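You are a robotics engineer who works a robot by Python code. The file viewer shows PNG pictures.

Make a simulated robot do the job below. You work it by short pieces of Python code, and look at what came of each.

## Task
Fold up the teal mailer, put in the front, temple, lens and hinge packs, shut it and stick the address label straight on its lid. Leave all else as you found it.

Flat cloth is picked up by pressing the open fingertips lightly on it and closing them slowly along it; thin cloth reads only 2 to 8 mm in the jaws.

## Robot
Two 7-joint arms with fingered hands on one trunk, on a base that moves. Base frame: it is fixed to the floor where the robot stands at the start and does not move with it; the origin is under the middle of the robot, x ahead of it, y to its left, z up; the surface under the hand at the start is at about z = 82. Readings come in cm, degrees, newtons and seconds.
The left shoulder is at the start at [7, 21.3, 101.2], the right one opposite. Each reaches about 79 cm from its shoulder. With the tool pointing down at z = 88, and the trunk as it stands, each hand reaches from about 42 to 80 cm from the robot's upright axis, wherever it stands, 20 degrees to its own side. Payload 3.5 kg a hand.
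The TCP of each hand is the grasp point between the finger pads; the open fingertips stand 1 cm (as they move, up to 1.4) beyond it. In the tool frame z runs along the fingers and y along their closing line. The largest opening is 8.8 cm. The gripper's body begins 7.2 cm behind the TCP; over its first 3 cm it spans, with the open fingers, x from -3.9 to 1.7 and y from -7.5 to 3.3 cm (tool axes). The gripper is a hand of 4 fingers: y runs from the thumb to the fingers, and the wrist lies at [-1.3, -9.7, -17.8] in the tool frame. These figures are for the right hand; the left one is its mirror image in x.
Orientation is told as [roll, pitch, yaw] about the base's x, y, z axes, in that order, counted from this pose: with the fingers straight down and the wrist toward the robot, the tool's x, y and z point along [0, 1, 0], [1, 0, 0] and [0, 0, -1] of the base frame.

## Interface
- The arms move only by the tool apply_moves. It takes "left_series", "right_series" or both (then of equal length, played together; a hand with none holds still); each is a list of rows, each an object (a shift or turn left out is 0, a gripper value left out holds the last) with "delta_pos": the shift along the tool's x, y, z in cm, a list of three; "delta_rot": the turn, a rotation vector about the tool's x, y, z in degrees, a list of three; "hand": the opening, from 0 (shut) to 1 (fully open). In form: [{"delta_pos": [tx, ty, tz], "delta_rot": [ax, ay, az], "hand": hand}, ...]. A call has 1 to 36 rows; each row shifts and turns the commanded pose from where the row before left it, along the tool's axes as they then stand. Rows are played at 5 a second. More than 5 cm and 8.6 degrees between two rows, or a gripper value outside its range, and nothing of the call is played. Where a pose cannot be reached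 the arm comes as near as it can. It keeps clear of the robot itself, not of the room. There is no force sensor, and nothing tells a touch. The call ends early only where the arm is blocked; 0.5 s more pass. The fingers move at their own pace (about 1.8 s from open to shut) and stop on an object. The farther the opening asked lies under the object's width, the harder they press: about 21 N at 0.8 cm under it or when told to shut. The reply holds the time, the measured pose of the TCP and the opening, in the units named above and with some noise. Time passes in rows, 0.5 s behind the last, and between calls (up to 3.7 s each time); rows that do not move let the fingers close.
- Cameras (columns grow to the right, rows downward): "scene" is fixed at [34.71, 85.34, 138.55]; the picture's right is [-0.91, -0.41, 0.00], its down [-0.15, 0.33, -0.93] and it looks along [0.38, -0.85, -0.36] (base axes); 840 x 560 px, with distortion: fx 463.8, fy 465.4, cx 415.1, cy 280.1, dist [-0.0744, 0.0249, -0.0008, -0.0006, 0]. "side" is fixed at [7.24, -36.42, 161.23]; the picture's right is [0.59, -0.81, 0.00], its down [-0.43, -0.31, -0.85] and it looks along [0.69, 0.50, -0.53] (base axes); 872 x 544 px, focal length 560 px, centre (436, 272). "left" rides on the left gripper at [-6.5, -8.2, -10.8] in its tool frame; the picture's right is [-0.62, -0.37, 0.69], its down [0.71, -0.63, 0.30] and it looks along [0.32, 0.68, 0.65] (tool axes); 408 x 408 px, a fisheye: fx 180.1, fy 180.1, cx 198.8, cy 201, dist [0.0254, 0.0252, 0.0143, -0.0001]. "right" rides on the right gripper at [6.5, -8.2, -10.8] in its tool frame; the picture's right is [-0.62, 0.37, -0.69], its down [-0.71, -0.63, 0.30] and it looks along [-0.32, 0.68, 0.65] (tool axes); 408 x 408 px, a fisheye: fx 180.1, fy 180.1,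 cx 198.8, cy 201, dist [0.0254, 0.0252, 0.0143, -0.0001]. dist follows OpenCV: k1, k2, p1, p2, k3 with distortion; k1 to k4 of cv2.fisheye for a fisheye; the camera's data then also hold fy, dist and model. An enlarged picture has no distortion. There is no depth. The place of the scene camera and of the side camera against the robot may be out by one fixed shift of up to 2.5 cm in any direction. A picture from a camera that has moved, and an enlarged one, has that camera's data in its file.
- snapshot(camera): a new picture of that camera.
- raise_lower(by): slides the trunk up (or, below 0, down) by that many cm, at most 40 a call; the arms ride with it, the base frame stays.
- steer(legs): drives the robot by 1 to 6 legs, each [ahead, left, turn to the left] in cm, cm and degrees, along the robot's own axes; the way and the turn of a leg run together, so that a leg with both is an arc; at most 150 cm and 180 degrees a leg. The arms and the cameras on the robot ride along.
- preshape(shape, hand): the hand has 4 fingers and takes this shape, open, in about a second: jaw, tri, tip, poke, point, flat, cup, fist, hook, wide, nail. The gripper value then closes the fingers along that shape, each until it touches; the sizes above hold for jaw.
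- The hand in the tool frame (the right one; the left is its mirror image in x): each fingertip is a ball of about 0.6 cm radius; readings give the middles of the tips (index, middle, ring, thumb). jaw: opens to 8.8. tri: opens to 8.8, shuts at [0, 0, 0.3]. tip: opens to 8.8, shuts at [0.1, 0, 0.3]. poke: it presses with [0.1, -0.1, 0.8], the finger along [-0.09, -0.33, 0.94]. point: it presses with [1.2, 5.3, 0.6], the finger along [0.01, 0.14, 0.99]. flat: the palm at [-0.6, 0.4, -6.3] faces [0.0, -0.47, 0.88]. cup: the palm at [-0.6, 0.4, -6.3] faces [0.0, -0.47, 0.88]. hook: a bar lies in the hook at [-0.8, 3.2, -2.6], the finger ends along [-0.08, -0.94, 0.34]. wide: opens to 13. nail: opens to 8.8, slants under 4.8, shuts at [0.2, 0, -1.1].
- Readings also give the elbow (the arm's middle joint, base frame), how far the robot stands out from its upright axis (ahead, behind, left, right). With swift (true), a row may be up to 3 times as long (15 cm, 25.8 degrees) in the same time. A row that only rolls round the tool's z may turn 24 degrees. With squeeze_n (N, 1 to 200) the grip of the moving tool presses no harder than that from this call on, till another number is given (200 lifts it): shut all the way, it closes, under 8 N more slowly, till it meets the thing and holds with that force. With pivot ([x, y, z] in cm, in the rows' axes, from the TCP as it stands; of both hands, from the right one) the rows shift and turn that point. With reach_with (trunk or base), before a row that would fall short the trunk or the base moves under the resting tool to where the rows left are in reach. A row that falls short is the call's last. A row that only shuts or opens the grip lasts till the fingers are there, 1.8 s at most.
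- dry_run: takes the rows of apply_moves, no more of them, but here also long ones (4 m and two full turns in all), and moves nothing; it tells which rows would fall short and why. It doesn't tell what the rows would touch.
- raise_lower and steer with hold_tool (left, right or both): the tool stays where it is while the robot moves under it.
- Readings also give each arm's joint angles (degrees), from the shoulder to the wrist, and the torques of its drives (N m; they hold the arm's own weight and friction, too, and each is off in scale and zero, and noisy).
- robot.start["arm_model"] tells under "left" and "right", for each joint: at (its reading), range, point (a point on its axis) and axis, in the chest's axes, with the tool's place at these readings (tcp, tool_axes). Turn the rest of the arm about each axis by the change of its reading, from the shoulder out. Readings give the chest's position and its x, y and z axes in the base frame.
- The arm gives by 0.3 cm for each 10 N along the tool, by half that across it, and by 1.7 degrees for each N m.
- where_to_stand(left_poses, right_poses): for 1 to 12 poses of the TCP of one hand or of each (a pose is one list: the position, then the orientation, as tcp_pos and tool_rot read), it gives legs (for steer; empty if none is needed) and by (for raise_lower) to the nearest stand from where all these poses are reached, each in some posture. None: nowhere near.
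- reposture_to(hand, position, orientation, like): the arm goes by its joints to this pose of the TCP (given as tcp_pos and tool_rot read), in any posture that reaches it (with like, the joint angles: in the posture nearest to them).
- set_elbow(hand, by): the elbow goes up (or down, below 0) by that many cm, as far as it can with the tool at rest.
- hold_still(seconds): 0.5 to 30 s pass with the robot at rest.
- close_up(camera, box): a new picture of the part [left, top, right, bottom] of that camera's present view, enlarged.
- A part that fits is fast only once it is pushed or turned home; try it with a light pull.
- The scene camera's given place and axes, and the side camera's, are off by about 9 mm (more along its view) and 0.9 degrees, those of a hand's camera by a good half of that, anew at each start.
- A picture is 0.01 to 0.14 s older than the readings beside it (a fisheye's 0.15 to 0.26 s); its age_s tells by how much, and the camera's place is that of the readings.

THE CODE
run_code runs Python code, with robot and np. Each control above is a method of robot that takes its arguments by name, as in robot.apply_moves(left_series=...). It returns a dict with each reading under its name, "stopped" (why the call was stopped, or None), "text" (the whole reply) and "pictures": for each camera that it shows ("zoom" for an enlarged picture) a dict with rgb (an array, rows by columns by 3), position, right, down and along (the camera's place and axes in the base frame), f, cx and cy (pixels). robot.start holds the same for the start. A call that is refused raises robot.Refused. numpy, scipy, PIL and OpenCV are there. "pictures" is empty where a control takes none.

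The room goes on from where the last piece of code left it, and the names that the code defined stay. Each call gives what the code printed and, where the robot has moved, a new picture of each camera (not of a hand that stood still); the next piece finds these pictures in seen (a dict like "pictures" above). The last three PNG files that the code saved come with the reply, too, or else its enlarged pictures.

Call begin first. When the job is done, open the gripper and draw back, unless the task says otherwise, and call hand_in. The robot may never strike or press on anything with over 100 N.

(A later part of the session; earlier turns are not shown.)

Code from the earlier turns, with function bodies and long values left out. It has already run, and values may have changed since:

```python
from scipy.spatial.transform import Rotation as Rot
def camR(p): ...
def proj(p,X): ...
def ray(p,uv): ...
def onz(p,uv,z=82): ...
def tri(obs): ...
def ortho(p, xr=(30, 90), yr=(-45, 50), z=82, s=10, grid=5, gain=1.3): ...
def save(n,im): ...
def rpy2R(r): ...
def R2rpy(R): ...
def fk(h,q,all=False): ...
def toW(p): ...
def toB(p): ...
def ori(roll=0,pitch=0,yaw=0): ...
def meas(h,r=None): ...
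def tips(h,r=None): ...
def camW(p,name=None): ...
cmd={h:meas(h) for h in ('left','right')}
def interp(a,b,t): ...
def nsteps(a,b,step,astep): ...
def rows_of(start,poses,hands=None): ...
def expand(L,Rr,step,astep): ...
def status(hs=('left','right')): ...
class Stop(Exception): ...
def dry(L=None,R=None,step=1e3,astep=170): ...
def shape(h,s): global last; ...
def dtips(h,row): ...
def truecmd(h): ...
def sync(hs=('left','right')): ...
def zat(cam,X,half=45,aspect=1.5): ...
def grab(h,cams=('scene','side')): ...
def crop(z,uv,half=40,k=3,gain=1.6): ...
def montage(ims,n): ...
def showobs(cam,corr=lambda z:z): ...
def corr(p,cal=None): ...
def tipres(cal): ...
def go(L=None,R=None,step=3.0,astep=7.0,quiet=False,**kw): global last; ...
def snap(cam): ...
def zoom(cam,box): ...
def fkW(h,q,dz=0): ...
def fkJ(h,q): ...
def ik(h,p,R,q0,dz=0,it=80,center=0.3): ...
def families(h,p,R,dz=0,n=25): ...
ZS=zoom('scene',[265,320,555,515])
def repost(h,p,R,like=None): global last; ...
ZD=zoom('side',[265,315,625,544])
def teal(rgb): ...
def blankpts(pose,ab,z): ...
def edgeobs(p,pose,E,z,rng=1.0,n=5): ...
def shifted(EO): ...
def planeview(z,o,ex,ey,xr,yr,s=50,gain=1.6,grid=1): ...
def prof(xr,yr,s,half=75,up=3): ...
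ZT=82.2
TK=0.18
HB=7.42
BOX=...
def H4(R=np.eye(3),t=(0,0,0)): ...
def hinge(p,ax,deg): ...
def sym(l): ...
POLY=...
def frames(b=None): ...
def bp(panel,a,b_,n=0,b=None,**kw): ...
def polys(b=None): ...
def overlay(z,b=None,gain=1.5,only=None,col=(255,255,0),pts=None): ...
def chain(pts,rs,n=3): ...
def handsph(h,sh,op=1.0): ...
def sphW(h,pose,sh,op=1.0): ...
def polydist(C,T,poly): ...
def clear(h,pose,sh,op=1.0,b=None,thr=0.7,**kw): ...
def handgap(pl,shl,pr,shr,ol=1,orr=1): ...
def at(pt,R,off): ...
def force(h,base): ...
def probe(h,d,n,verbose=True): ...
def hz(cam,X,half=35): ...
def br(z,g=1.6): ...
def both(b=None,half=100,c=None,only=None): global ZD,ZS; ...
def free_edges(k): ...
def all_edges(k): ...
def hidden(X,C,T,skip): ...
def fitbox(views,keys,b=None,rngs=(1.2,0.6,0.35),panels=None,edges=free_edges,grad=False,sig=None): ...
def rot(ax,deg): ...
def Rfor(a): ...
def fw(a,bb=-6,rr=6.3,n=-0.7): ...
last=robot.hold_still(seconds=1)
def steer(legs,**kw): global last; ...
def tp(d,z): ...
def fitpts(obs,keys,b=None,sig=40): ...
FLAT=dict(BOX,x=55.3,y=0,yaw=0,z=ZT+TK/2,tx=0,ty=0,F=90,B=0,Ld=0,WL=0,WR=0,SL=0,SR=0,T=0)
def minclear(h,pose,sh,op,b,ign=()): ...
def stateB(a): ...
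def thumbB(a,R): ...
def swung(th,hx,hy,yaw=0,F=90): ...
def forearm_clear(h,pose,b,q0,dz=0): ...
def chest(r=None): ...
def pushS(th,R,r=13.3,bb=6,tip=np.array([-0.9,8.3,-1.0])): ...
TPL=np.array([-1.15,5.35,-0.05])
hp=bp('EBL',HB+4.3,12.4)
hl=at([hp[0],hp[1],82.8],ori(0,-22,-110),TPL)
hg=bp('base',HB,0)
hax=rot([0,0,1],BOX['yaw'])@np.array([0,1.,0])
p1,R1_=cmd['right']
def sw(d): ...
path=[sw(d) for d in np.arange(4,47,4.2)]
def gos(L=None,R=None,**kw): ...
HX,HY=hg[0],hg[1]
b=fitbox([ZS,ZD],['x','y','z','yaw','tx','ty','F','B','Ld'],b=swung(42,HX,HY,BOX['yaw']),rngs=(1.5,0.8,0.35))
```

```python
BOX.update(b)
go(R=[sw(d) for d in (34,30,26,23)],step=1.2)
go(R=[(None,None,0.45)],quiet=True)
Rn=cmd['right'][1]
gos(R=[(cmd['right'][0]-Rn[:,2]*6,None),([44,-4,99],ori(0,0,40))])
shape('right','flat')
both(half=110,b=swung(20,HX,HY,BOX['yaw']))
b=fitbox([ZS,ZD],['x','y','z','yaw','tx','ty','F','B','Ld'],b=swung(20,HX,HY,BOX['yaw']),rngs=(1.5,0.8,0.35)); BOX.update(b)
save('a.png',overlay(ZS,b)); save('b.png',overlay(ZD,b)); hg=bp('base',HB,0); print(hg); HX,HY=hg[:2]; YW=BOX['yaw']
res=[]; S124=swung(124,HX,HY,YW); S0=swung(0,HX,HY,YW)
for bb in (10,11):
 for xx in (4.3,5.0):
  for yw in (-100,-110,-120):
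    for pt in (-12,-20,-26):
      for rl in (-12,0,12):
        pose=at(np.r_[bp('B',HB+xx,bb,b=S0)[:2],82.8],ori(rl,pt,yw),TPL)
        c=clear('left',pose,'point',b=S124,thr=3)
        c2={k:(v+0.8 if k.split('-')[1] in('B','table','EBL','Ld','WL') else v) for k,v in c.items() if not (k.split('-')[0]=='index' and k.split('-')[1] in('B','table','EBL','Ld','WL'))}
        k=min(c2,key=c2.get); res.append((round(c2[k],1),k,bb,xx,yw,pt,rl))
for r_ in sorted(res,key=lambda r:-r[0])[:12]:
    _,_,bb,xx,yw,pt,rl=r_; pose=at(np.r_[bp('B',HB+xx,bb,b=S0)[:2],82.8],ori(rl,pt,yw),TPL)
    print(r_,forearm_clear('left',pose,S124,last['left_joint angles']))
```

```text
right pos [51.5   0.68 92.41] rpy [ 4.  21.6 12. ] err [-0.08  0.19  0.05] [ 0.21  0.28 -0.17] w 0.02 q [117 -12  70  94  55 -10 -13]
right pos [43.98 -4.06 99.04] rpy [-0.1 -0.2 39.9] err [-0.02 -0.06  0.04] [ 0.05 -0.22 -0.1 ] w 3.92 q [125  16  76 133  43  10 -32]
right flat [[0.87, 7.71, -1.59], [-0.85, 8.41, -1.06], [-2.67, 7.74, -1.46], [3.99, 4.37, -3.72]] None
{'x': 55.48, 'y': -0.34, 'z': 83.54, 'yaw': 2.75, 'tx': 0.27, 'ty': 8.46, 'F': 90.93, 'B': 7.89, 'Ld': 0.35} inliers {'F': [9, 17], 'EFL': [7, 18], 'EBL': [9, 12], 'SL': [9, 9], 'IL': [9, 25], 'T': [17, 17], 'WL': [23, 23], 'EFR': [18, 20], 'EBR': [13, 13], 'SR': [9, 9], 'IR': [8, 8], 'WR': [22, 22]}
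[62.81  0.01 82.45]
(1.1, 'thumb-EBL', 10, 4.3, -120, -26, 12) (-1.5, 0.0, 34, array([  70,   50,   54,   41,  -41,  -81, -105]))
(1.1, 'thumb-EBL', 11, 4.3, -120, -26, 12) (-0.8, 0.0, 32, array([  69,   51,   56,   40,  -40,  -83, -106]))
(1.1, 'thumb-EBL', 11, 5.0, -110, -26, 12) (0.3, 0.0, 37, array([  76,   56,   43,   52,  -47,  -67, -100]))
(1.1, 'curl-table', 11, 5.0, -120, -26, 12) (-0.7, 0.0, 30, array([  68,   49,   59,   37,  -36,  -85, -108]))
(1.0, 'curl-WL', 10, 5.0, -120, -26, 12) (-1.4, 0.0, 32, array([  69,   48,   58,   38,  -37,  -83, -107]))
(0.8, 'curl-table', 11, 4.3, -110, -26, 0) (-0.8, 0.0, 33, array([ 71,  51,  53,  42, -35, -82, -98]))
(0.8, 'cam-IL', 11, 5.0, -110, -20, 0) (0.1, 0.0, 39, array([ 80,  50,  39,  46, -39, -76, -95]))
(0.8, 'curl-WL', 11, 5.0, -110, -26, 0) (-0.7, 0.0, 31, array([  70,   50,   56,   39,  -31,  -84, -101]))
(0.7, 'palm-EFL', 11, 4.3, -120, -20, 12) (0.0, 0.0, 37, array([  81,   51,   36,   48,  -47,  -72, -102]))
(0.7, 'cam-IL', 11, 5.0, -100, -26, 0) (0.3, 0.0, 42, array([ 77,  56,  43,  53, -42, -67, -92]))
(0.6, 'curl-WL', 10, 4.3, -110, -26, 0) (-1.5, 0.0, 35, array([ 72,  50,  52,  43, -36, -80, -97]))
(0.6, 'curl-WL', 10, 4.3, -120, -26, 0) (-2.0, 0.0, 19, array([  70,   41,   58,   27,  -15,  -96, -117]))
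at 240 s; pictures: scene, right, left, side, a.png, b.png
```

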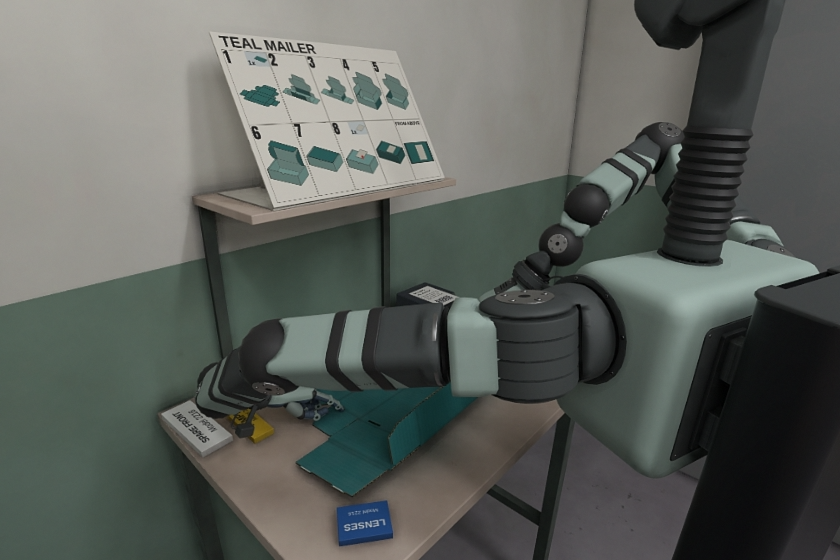

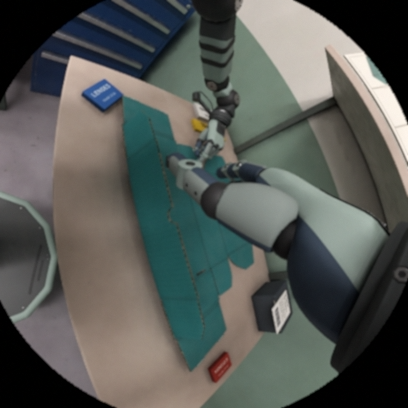

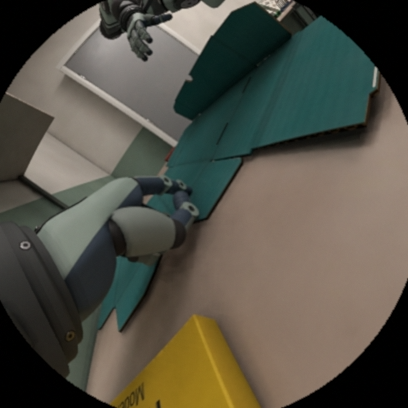

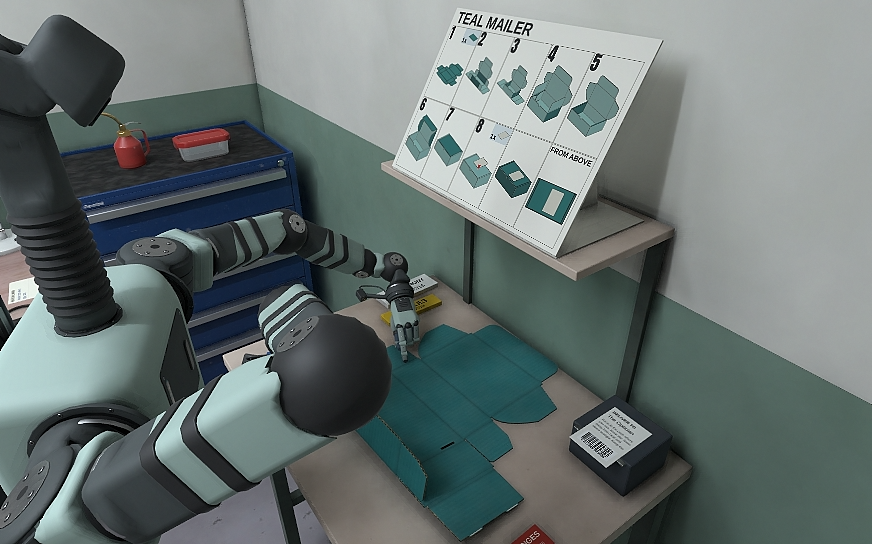

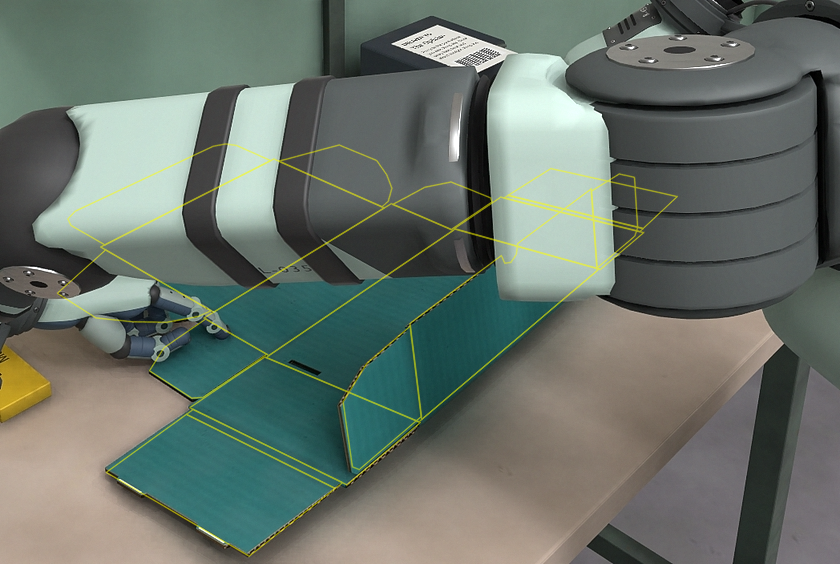

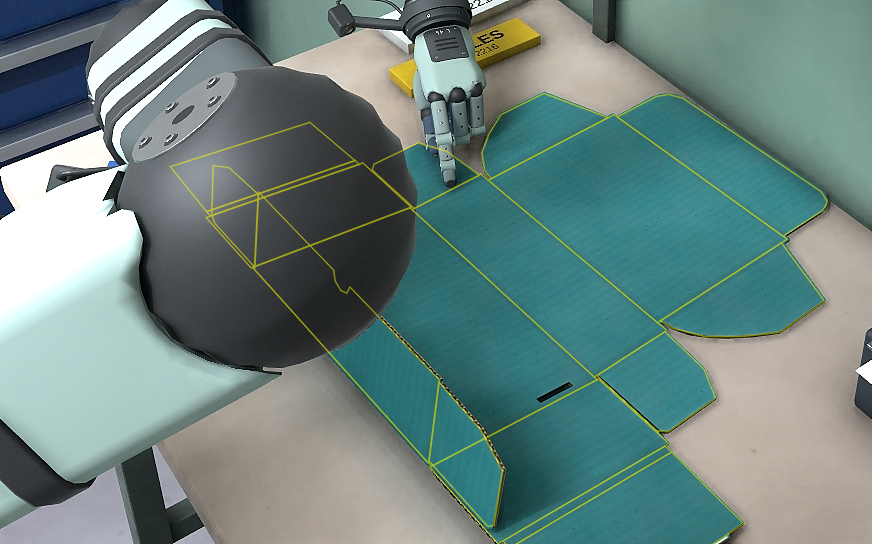

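```python
TF=np.array([-0.85,8.35,-1.05])
def touch(h,pose,sh,b,panel,part,d,op=1.0,gap=0.0):
    # slide the pose along d until the named part just touches the panel
    T=frames(b); p=pose[0].copy(); d=np.array(d,float)
    for i in range(12):
        C,r,nm=sphW(h,(p,pose[1]),sh,op); m=np.array([n in part for n in nm])
        g=(polydist(C[m],T[panel],POLY[panel])-r[m]).min()-gap
        if abs(g)<0.01: break
        p=p+d*g
    return p,pose[1]
def pushS(th,r=13.3,bb=4):
    S=swung(th,HX,HY,YW); R=ori(np.interp(th,[0,50,120],[-12,-10,0]),np.interp(th,[20,60,124],[-18,-14,-4]),np.interp(th,[10,90],[40,20]))
    n=frames(S)['base'][:3,2]
    return touch('right',at(bp('base',HB-r,bb,-2.0,b=S),R,TF),'flat',S,'base',('fingers',),n)
for th in (12,20,40,60,90,110,124):
    S=swung(th,HX,HY,YW); ps=pushS(th)
    print(th,clear('right',ps,'flat',b=S,thr=0.6),clear('left',meas('left'),'point',b=S,thr=1.2),forearm_clear('left',meas('left'),S,last['left_joint angles'])[0],handgap(meas('left'),'point',ps,'flat'),ps[0]+ps[1]@TF)
ps=pushS(12); pin=at(np.r_[(ps[0]+ps[1]@TF)[:2],83.0],ps[1],TF); pout=(pin[0]+[-4,0,0],pin[1])
print(clear('right',pin,'flat',thr=0.6),clear('right',pout,'flat',thr=0.6))
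path=[(pout[0]+[0,0,6],pout[1]),pout,pin]+[pushS(t) for t in np.arange(16,125,6)]
print(dry(R=path).split('fingertips')[0])
```

```text
12 {'fingers-base': -0.0, 'fingers-F': -0.0, 'fingers-table': 0.2, 'thumb-table': 0.2} {'index-B': -0.1, 'index-EBL': -0.3, 'curl-EBL': 1.1, 'thumb-EBL': 0.6, 'curl-WL': 0.8, 'index-table': -0.1, 'curl-table': 0.2, 'thumb-table': 0.8} 12.4 (18.4, 'index', 'fingers') [49.21  3.36 83.07]
20 {'fingers-base': 0.0, 'fingers-F': 0.0} {'index-B': -0.1, 'index-EBL': -0.3, 'curl-EBL': 1.1, 'thumb-EBL': 0.6, 'curl-WL': 0.8, 'index-table': -0.1, 'curl-table': 0.2, 'thumb-table': 0.8} 12.4 (18.2, 'index', 'fingers') [49.56  3.38 85.24]
40 {'fingers-base': -0.0, 'fingers-F': 0.0} {'index-B': -0.1, 'index-EBL': -0.3, 'curl-EBL': 1.1, 'thumb-EBL': 0.6, 'curl-WL': 0.8, 'index-table': -0.1, 'curl-table': 0.2, 'thumb-table': 0.8} 11.4 (17.5, 'index', 'fingers') [51.71  3.49 89.96]
60 {'fingers-base': 0.0, 'fingers-F': 0.2} {'index-B': -0.1, 'index-EBL': -0.3, 'curl-EBL': 1.1, 'thumb-EBL': 0.6, 'curl-WL': 0.8, 'index-table': -0.1, 'curl-table': 0.2, 'thumb-table': 0.8} 6.9 (16.4, 'index', 'fingers') [55.34  3.66 93.44]
90 {'fingers-base': -0.0} {'index-B': -0.1, 'index-EBL': -0.3, 'curl-EBL': 1.1, 'thumb-EBL': 0.6, 'curl-WL': 0.8, 'index-table': -0.1, 'curl-table': 0.2, 'thumb-table': 0.8} 2.2 (14.0, 'index', 'fingers') [61.96  3.98 95.59]
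110 {'fingers-base': -0.0} {'index-B': -0.1, 'index-EBL': -0.3, 'curl-EBL': 1.1, 'thumb-EBL': 0.6, 'curl-WL': 0.8, 'index-table': -0.1, 'curl-table': 0.2, 'thumb-table': 0.8} 0.5 (12.2, 'index', 'fingers') [66.53  4.2  95.02]
124 {'fingers-base': -0.0} {'index-B': -0.1, 'index-EBL': -0.3, 'curl-EBL': 1.1, 'thumb-EBL': 0.6, 'curl-WL': 0.8, 'index-table': -0.1, 'curl-table': 0.2, 'thumb-table': 0.8} 0.1 (11.0, 'index', 'fingers') [69.48  4.34 93.7 ]
{'fingers-base': -0.7, 'fingers-F': -0.7, 'fingers-table': 0.1, 'thumb-table': 0.1} {'fingers-table': 0.1, 'thumb-table': 0.1}
right hand would fall short: row 1, 2, 3, 17, 18, 19, 20, 21, 22 (row 1: the arm would meet the robot's body; short by 2.1 cm and 3.0 degrees; another posture of the arm reaches the last pose; with reach_with the robot looks for a place from which the rows are in reach)
right
at 240 s; pictures: scene, side
```

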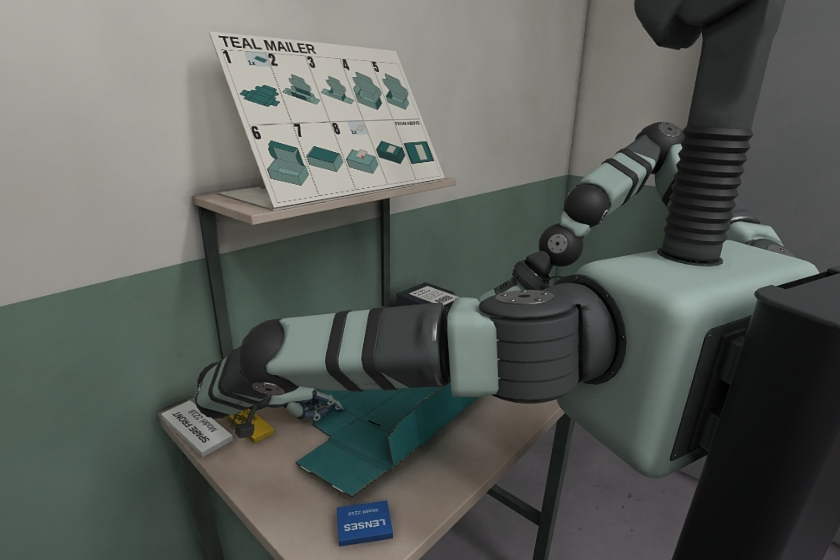

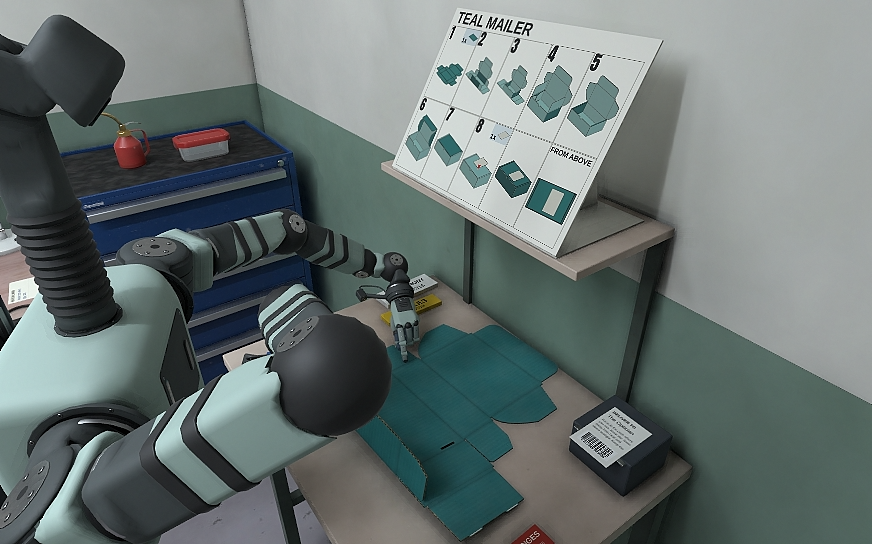

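```python
def pushS(th,r=13.3,bb=2,y0=58,y1=55):
    S=swung(th,HX,HY,YW); R=ori(np.interp(th,[0,50,120],[5,5,-10]),np.interp(th,[20,60,124],[-17,-14,-8]),np.interp(th,[10,90],[y0,y1]))
    n=frames(S)['base'][:3,2]
    return touch('right',at(bp('base',HB-r,bb,-2.0,b=S),R,TF),'flat',S,'base',('fingers',),n)
for th in (14,20,40,60,90,110,124):
    S=swung(th,HX,HY,YW); ps=pushS(th)
    print(th,clear('right',ps,'flat',b=S,thr=0.6),ps[0]+ps[1]@TF)
ps=pushS(14); pin=at(np.r_[(ps[0]+ps[1]@TF)[:2],82.95],ps[1],TF); pout=(pin[0]+[-4,0,0],pin[1])
print(clear('right',pin,'flat',thr=0.6),clear('right',pout,'flat',thr=0.6))
path=[(pout[0]+[0,0,8],pout[1]),pout,pin]+[pushS(t) for t in np.arange(16,125,6)]
print(dry(R=path).split('fingertips')[0])
```

```text
14 {'fingers-base': -0.0, 'fingers-F': -0.0, 'fingers-table': -0.4} [49.12  1.36 82.68]
20 {'fingers-base': -0.0, 'fingers-F': -0.0} [49.36  1.37 84.43]
40 {'fingers-base': 0.0, 'fingers-F': 0.0} [51.32  1.46 89.38]
60 {'fingers-base': -0.0, 'fingers-F': 0.2} [54.66  1.62 92.99]
90 {'fingers-base': -0.0, 'fingers-F': 0.6} [61.1   1.93 95.59]
110 {'fingers-base': 0.0, 'fingers-F': 0.5} [65.9   2.16 95.28]
124 {'fingers-base': -0.0, 'fingers-F': 0.3} [69.12  2.32 94.01]
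{'fingers-base': -0.7, 'fingers-F': -0.5, 'fingers-table': -0.1} {'fingers-table': -0.1}
every row is in reach
right
at 240 s; pictures: scene, side
```

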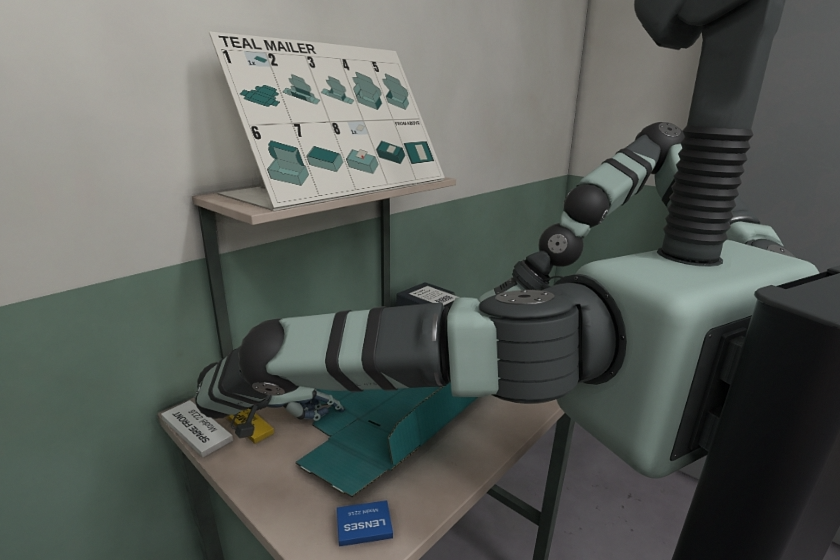

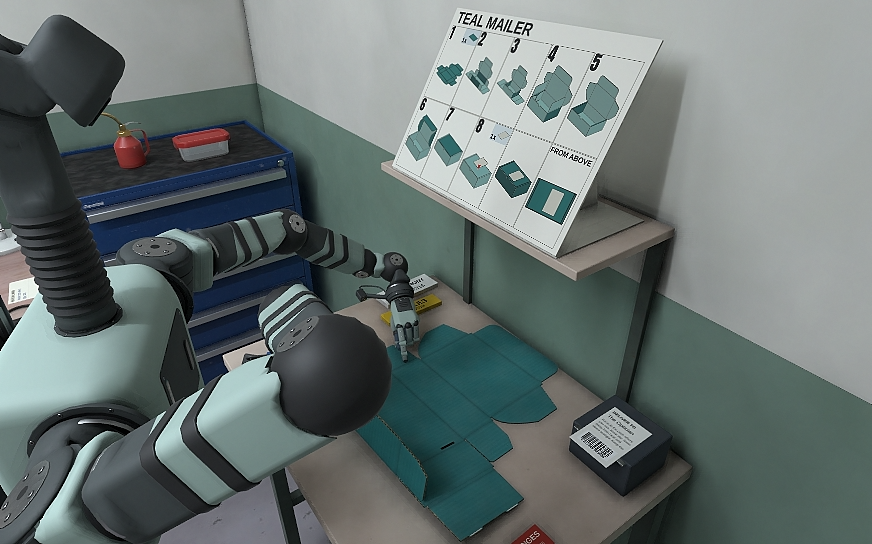

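```python
go(R=[(pout[0]+[0,0,8],pout[1]),pout],step=2.5)
go(R=[pin]+[pushS(t) for t in np.arange(18,67,6)],step=1.0)
S=swung(66,HX,HY,YW); both(half=110,b=S)
b=fitbox([ZS,ZD],['x','y','z','yaw','tx','ty','F','B','Ld'],b=S,rngs=(1.5,0.8,0.35))
save('a.png',overlay(ZS,b)); save('b.png',overlay(ZD,b)); print(bp('base',HB,0,b=b),tips('left')[0])
```

```text
right pos [40.09 -4.73 79.56] rpy [  5.3 -17.1  57.6] err [-0.15 -0.07 -0.02] [ 0.24  0.19 -0.16] w 0.0 q [  77   35   57  125    3   18 -110]
right pos [50.72 -4.39 90.85] rpy [  1.2 -13.4  56. ] err [-0.03 -0.04 -0.02] [-0.23 -0.28  0.01] w 0.0 q [ 97  26  69 117  21  10 -84]
{'x': 60.1, 'y': 0.52, 'z': 90.54, 'yaw': -4.76, 'tx': -9.46, 'ty': 64.47, 'F': 94.29, 'B': 60.88, 'Ld': 2.24} inliers {'F': [3, 3], 'SL': [10, 21], 'IL': [36, 54], 'WL': [10, 13], 'IR': [40, 40], 'T': [10, 10], 'EFL': [7, 7], 'EFR': [6, 7], 'EBR': [3, 3], 'SR': [9, 9], 'WR': [14, 14]}
[63.29  0.25 83.84] [66.77 12.39 82.64]
at 247 s; pictures: scene, right, side, a.png, b.png
```

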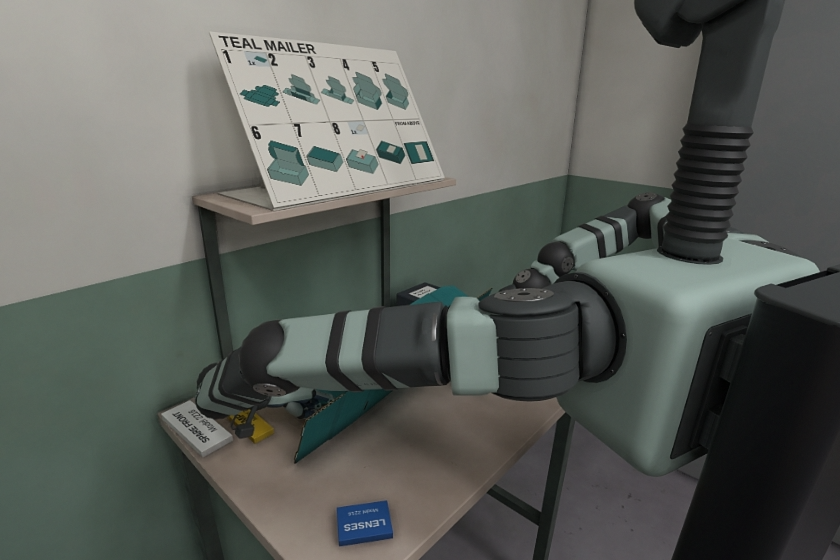

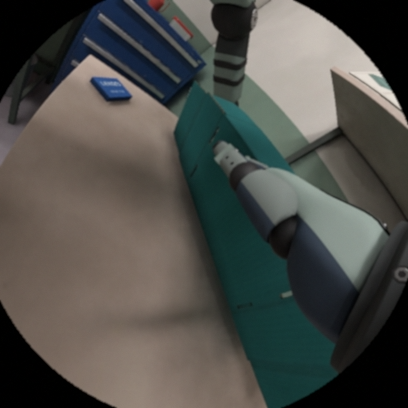

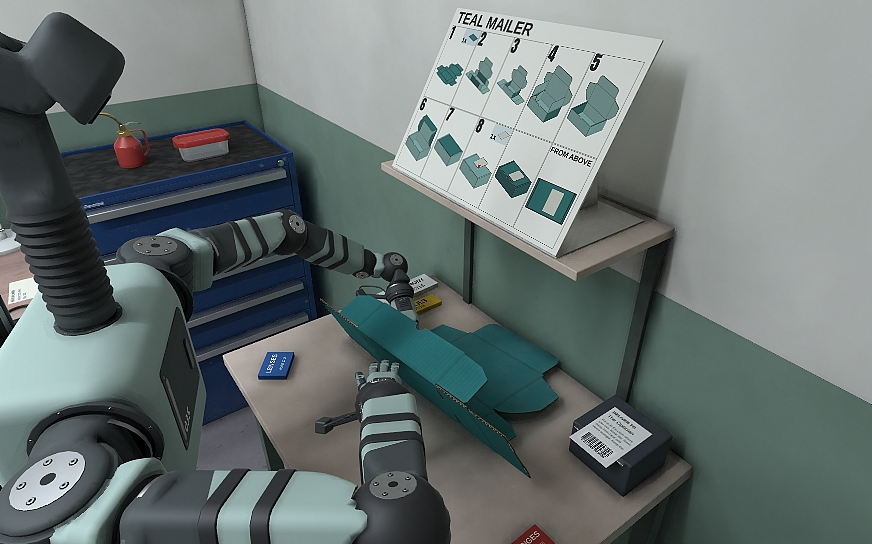

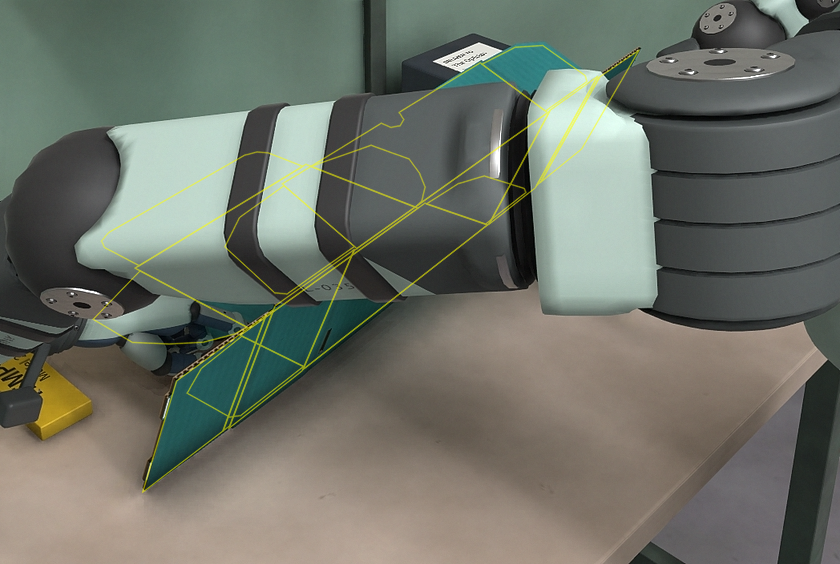

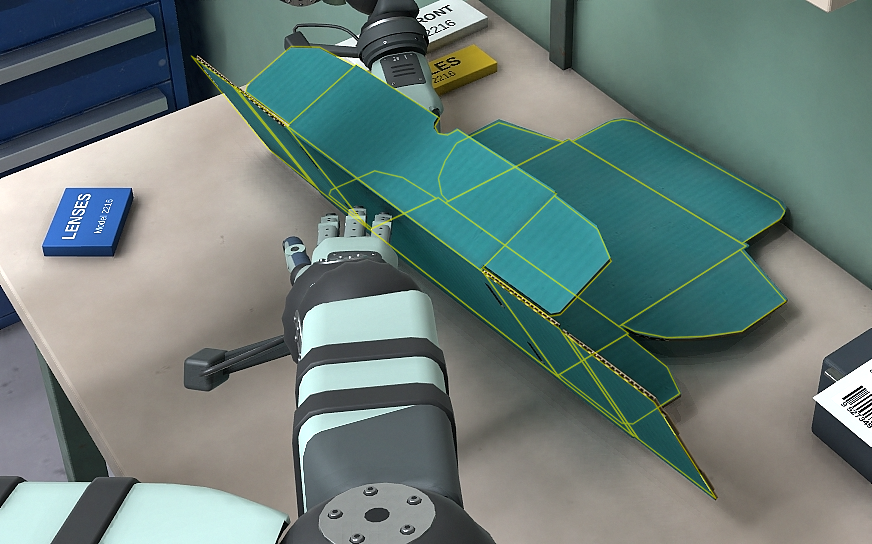

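```python
def pushS(th,r=13.3,bb=8.5,y0=58,y1=62):
    S=swung(th,HX,HY,YW); R=ori(np.interp(th,[0,50,120],[5,5,-10]),np.interp(th,[20,60,124],[-17,-14,-8]),np.interp(th,[10,90],[y0,y1]))
    n=frames(S)['base'][:3,2]
    return touch('right',at(bp('base',HB-r,bb,-2.0,b=S),R,TF),'flat',S,'base',('fingers',),n)
print(dry(R=[pushS(t) for t in np.arange(28,125,8)]).split('fingertips')[0])
go(R=[pushS(t,bb=2,y1=55) for t in (58,50,42,34,27)],step=1.0)
S=swung(33,HX,HY,YW); both(half=110,b=S)
b=fitbox([ZS,ZD],['x','y','z','yaw','tx','ty','F','B','Ld'],b=S,rngs=(1.5,0.8,0.35))
save('a.png',overlay(ZS,b)); save('b.png',overlay(ZD,b)); print(bp('base',HB,0,b=b),tips('left')[0])
```

```text
every row is in reach
right 
right pos [44.84 -4.49 82.97] rpy [  5.1 -16.7  57.4] err [-0.05  0.12 -0.03] [ 0.24 -0.04  0.07] w 0.0 q [  84   31   62  121    8   13 -100]
{'x': 56.51, 'y': -0.62, 'z': 86.52, 'yaw': 3.55, 'tx': 0.05, 'ty': 30.5, 'F': 98.88, 'B': 29.37, 'Ld': 0.82} inliers {'EFL': [4, 23], 'EBL': [4, 15], 'SL': [16, 19], 'IL': [33, 48], 'F': [8, 9], 'T': [17, 17], 'WL': [22, 22], 'EFR': [0, 7], 'EBR': [13, 13], 'SR': [9, 9], 'IR': [16, 16], 'WR': [22, 22]}
[62.9  -0.22 82.75] [66.73 12.13 82.72]
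at 250 s; pictures: scene, right, side, a.png, b.png
```

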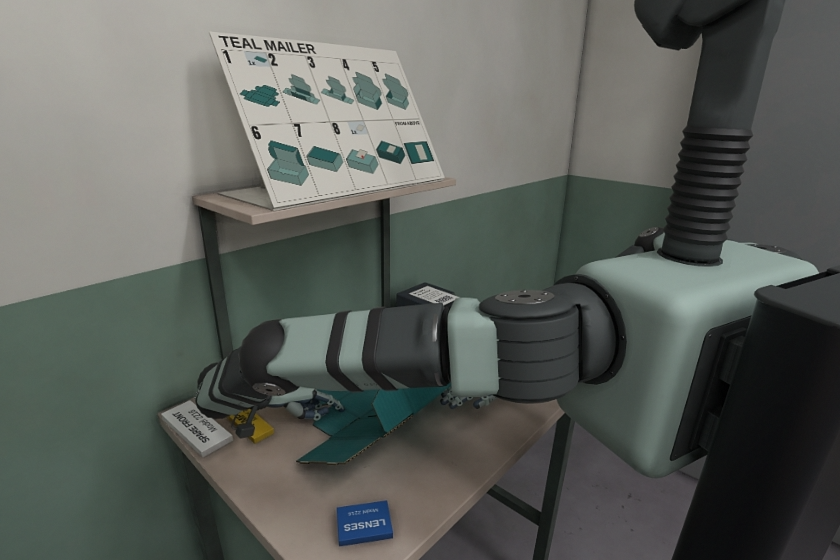

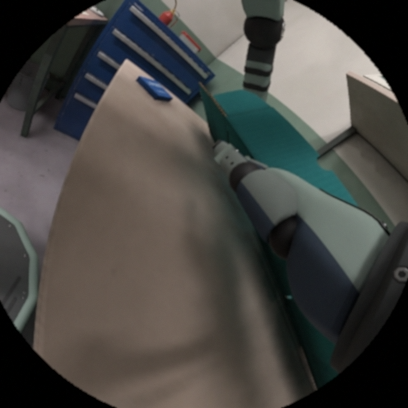

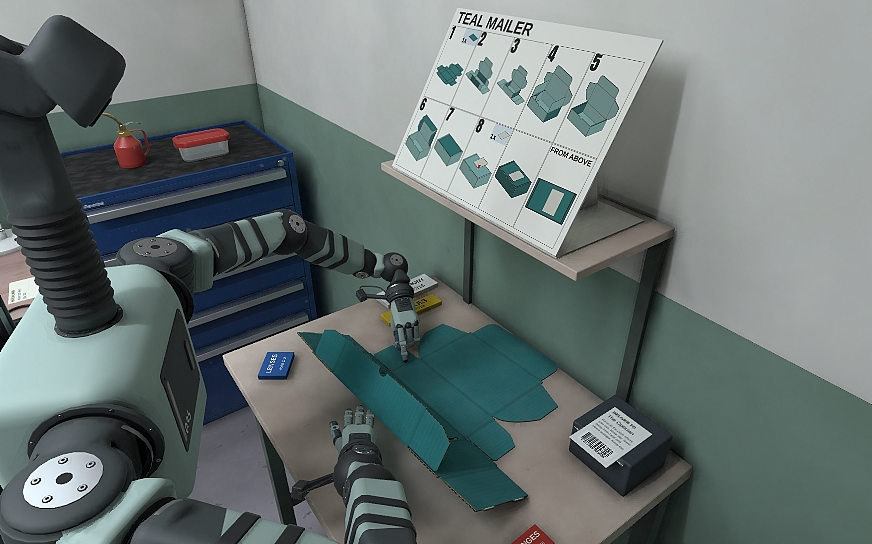

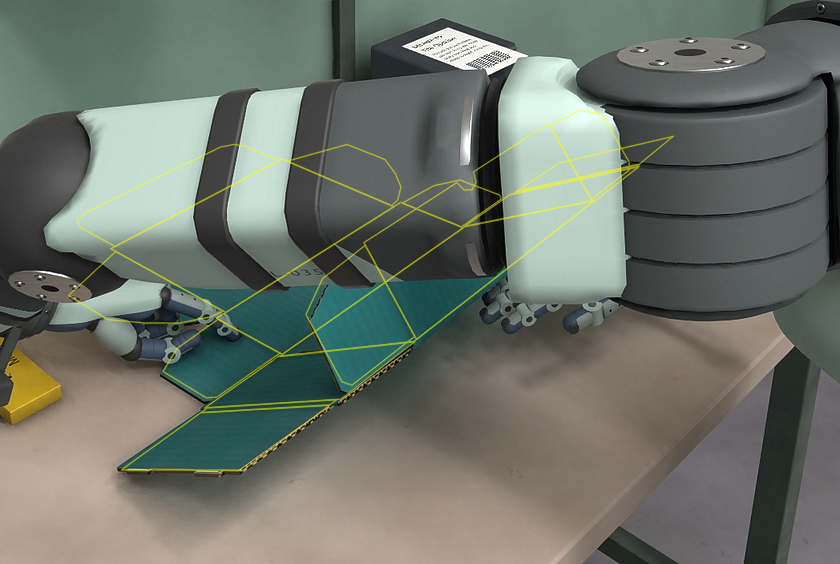

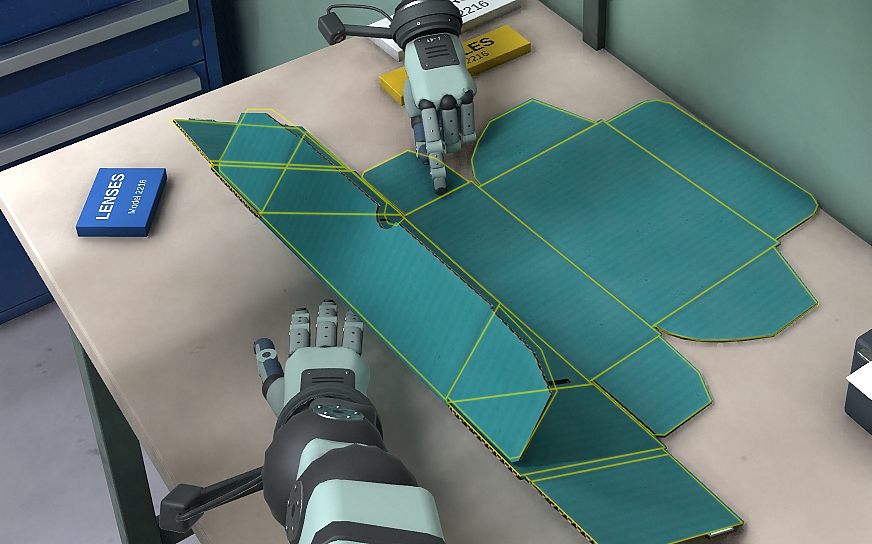

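```python
BOX.update(b); hg=bp('base',HB,0); HX,HY=hg[0]-0.15,hg[1]; YW=3.3
path=[pushS(24,bb=2,y1=55),pushS(24,bb=10.5)]+[pushS(t,bb=10.5) for t in np.arange(30,97,6)]
print(dry(R=path+[pushS(t,bb=10.5) for t in (105,115,124)]).split('fingertips')[0])
gos(R=path,step=1.2)
S=swung(96,HX,HY,YW); both(half=110,b=S)
b=fitbox([ZS,ZD],['x','y','z','yaw','tx','ty','B','Ld'],b=S,rngs=(1.5,0.8,0.35))
save('a.png',overlay(ZS,b)); save('b.png',overlay(ZD,b)); print(bp('base',HB,0,b=b),bp('base',HB,11,b=b),tips('left')[0])
```

```text
every row is in reach
right 
right pos [57.3   3.64 93.12] rpy [ -5.2 -11.   62.2] err [-0.03  0.11  0.05] [ 0.17 -0.47  0.14] w 0.0 q [ 99   5  75  97  28   5 -83]
{'x': 63.59, 'y': -0.01, 'z': 89.71, 'yaw': 0.29, 'tx': -3.32, 'ty': 92.99, 'B': 93.26, 'Ld': -0.75} inliers {'SL': [16, 16], 'IL': [31, 39], 'EFR': [0, 9], 'F': [1, 14], 'T': [17, 17], 'EFL': [5, 7], 'WL': [4, 4], 'SR': [18, 18], 'IR': [21, 23], 'WR': [16, 16]}
[63.2  -0.01 82.3 ] [62.51 10.97 82.34] [66.8  12.26 82.68]
at 257 s; pictures: scene, right, side, a.png, b.png
```

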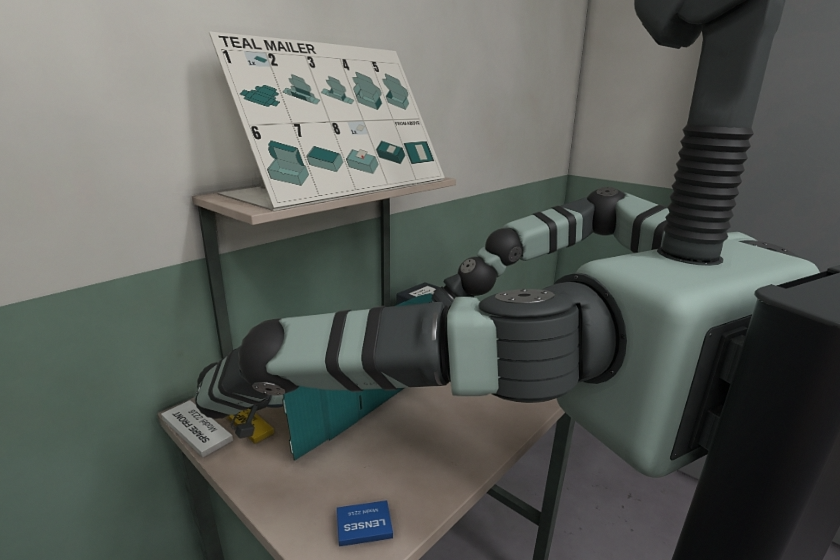

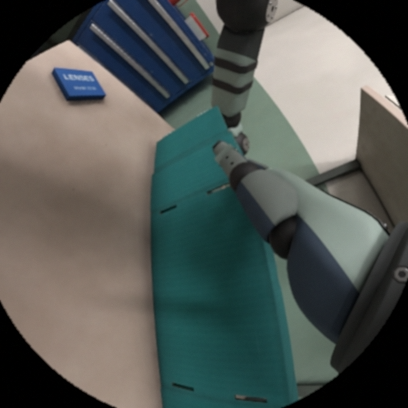

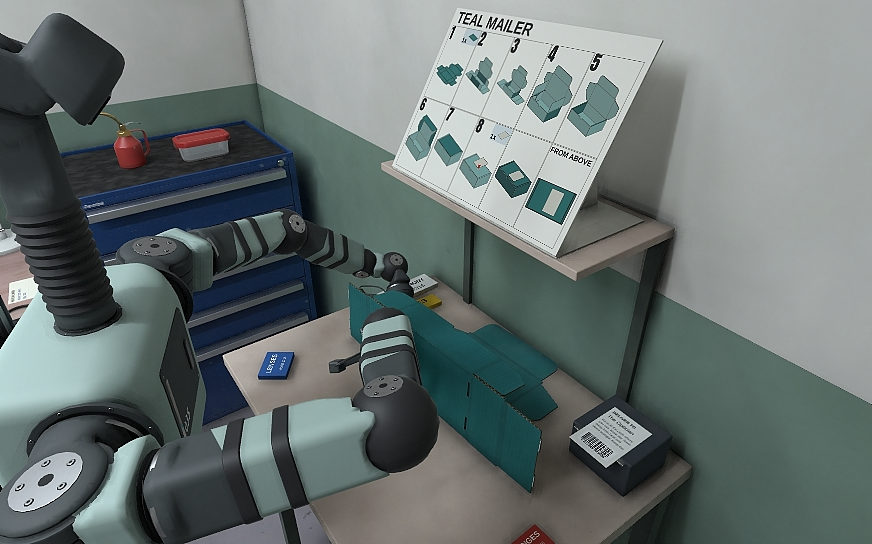

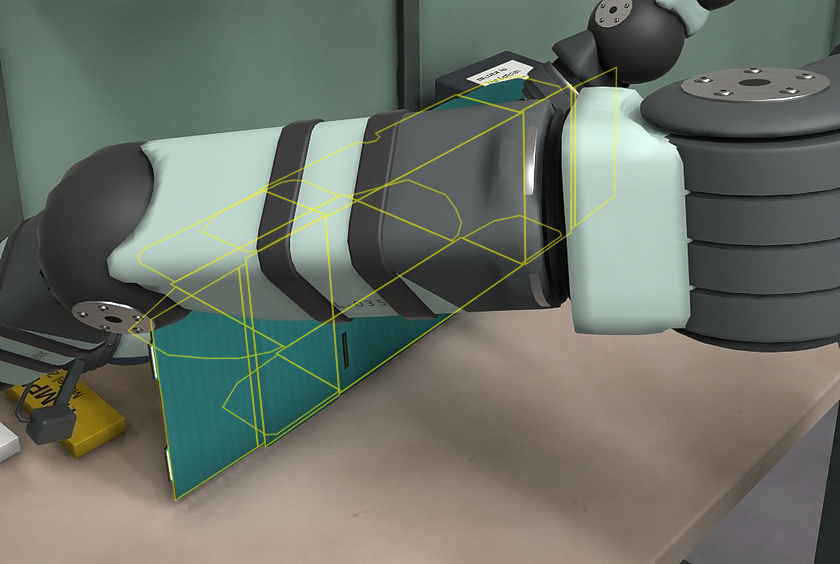

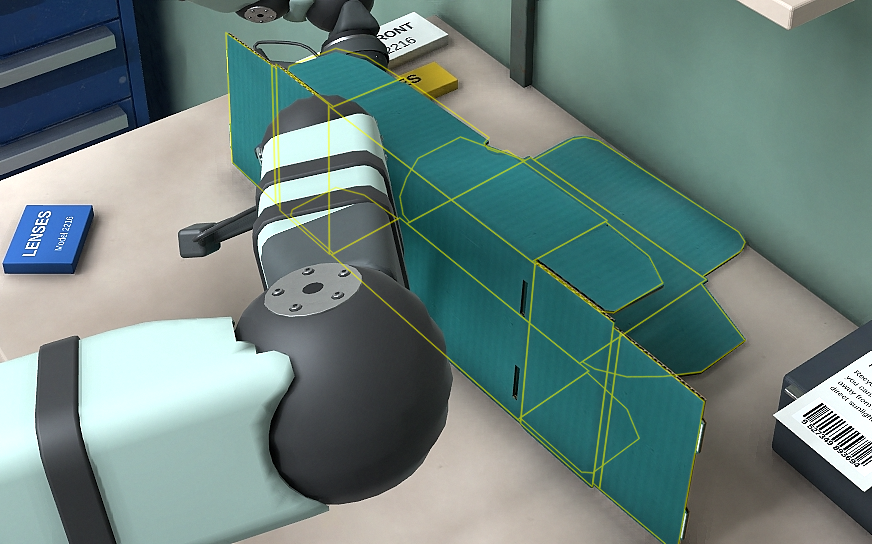

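```python
_frames0=frames
def frames(b=None):
    b=b or BOX
    if b.get('sw'):
        bb=dict(b); th=b['B']+b.get('dB',0); R=Rot.from_euler('xyz',[0,th,b['yaw']],degrees=True).as_matrix()
        c=np.array([b['x'],b['y'],ZT+TK/2])-R@np.array([HB,0,0]); bb.update(x=c[0],y=c[1],z=c[2],tx=0,ty=th); return _frames0(bb)
    return _frames0(b)
SWG=dict(FLAT,sw=1,x=63.2,y=0,yaw=3.6,B=93,F=92,dB=0)
SWG=fitbox([ZS,ZD],['x','y','yaw','B','F'],b=SWG,rngs=(0.6,0.35)); HX,HY,YW=SWG['x'],SWG['y'],SWG['yaw']
print(clear('left',meas('left'),'point',b=dict(SWG,B=121),thr=1.5))
gos(R=[pushS(t,bb=10.5) for t in (99,104,109,114)],step=1.2)
both(half=110,b=dict(SWG,B=114)); SWG=fitbox([ZS,ZD],['x','y','yaw','B','F','dB'],b=dict(SWG,B=114),rngs=(1.2,0.6,0.35))
save('a.png',overlay(ZS,SWG)); save('b.png',overlay(ZD,SWG))
```

```text
{'x': 63.2, 'y': -0.05, 'yaw': 3.5, 'B': 93.14, 'F': 94.0} inliers {'SL': [14, 16], 'IL': [33, 38], 'EFR': [2, 8], 'F': [13, 13], 'T': [15, 16], 'EFL': [8, 8], 'WL': [5, 5], 'SR': [18, 18], 'IR': [22, 23], 'WR': [16, 16]}
{'index-B': 0.0, 'index-EBL': -0.1, 'curl-EBL': 1.1, 'thumb-EBL': 0.7, 'curl-WL': 1.0, 'index-table': 0.0, 'curl-table': 0.4, 'thumb-table': 0.9}
right pos [61.97  3.93 92.63] rpy [-8.9 -9.1 62. ] err [-0.17  0.06  0.  ] [ 0.06 -0.24 -0.03] w 0.0 q [100  -2  73  85  28   1 -86]
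{'x': 63.26, 'y': 0.05, 'yaw': 3.45, 'B': 111.85, 'F': 94.29, 'dB': 0.29} inliers {'EBL': [0, 5], 'SL': [9, 9], 'IL': [16, 28], 'F': [13, 13], 'T': [15, 17], 'EFL': [7, 7], 'EFR': [4, 5], 'EBR': [0, 2], 'SR': [9, 9], 'IR': [16, 17], 'WR': [11, 11]}
at 258 s; pictures: scene, right, side, a.png, b.png
```

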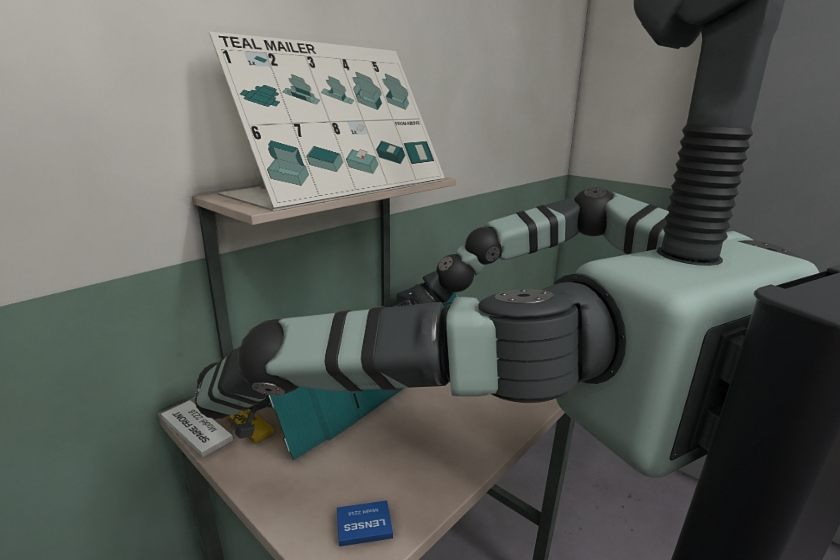

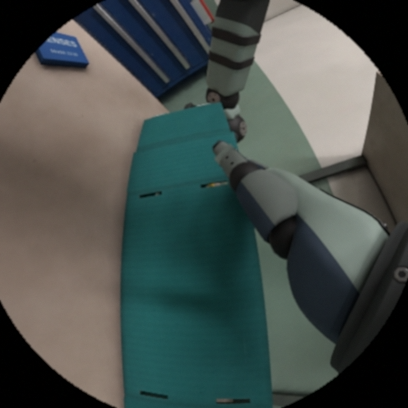

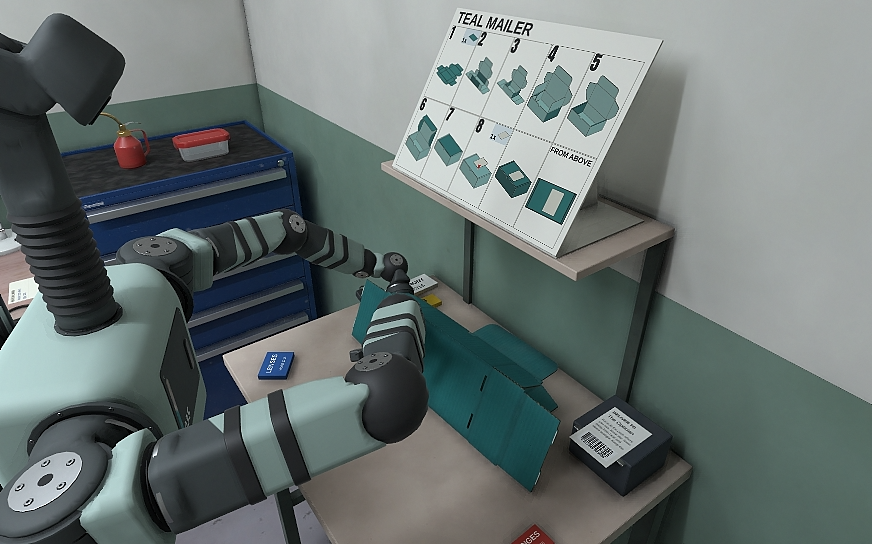

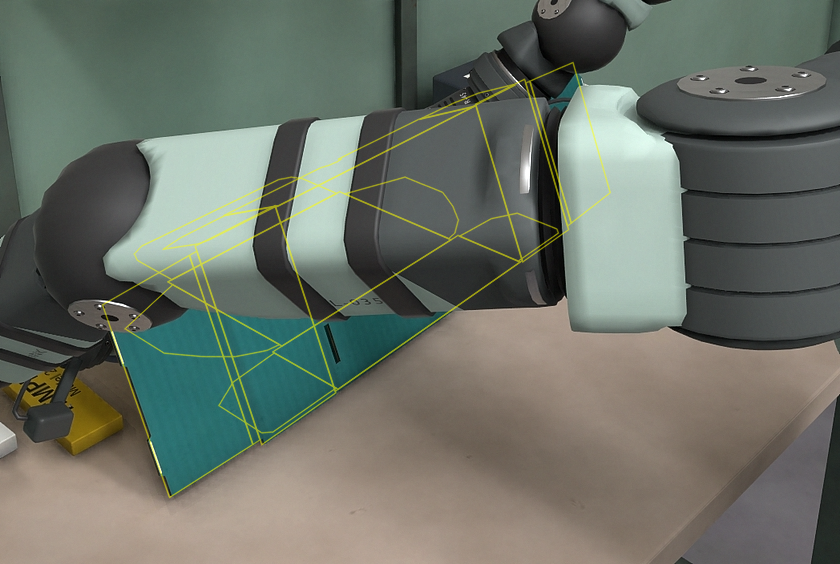

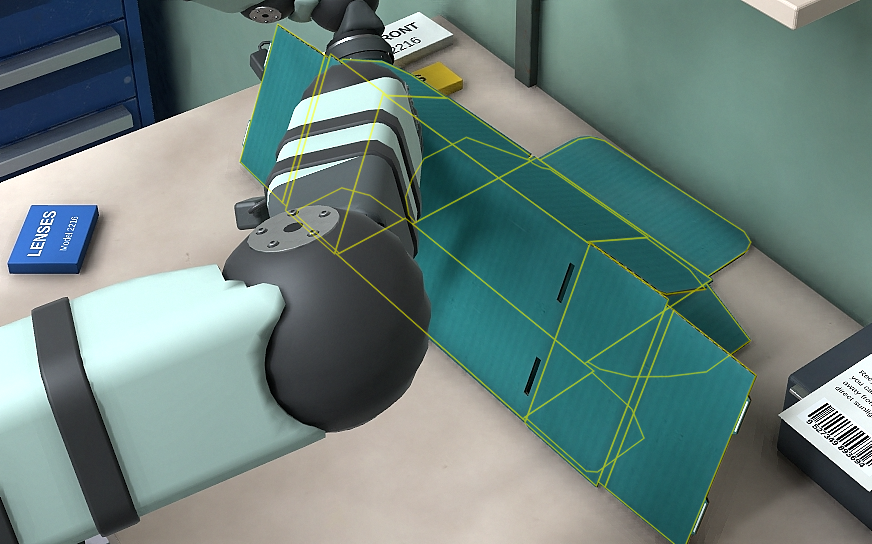

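```python
gos(R=[pushS(t,bb=10.5) for t in (118,122)],step=1.2)
both(half=110,b=dict(SWG,B=120)); b=fitbox([ZS,ZD],['x','y','yaw','B','F','dB'],b=dict(SWG,B=120),rngs=(1.2,0.6,0.35))
gos(R=[pushS(t,bb=10.5) for t in (112,102,92,82,74)],step=1.2)
both(half=110,b=dict(SWG,B=90)); SWG=fitbox([ZS,ZD],['x','y','yaw','B','F','dB'],b=dict(SWG,B=90),rngs=(1.2,0.6,0.35))
save('a.png',overlay(ZS,SWG)); save('b.png',overlay(ZD,SWG))
```

```text
right pos [64.01  3.86 92.14] rpy [-10.1  -8.3  62. ] err [ 0.   -0.09  0.17] [ 0.05 -0.14 -0.01] w 0.0 q [ 99  -5  71  79  27  -1 -87]
{'x': 63.23, 'y': 0.01, 'yaw': 3.54, 'B': 117.09, 'F': 94.1, 'dB': 0.26} inliers {'EBL': [0, 7], 'SL': [9, 9], 'IL': [22, 29], 'F': [13, 13], 'T': [16, 16], 'EFL': [4, 4], 'EFR': [6, 6], 'EBR': [0, 1], 'SR': [9, 9], 'IR': [16, 18], 'WR': [8, 8]}
right pos [52.54  3.6  92.35] rpy [ -1.  -14.6  61.5] err [-0.12  0.02  0.62] [ 1.28 -1.65  0.1 ] w 0.0 q [ 96  11  75 108  25  10 -81]
{'x': 63.1, 'y': -0.04, 'yaw': 3.64, 'B': 71.12, 'F': 95.06, 'dB': 0.09} inliers {'SL': [9, 9], 'IL': [22, 24], 'EFR': [1, 1], 'T': [16, 16], 'EFL': [1, 1], 'WL': [11, 11], 'EBR': [7, 7], 'SR': [9, 9], 'IR': [8, 9], 'WR': [22, 23]}
at 263 s; pictures: scene, right, left, side, a.png, b.png
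```

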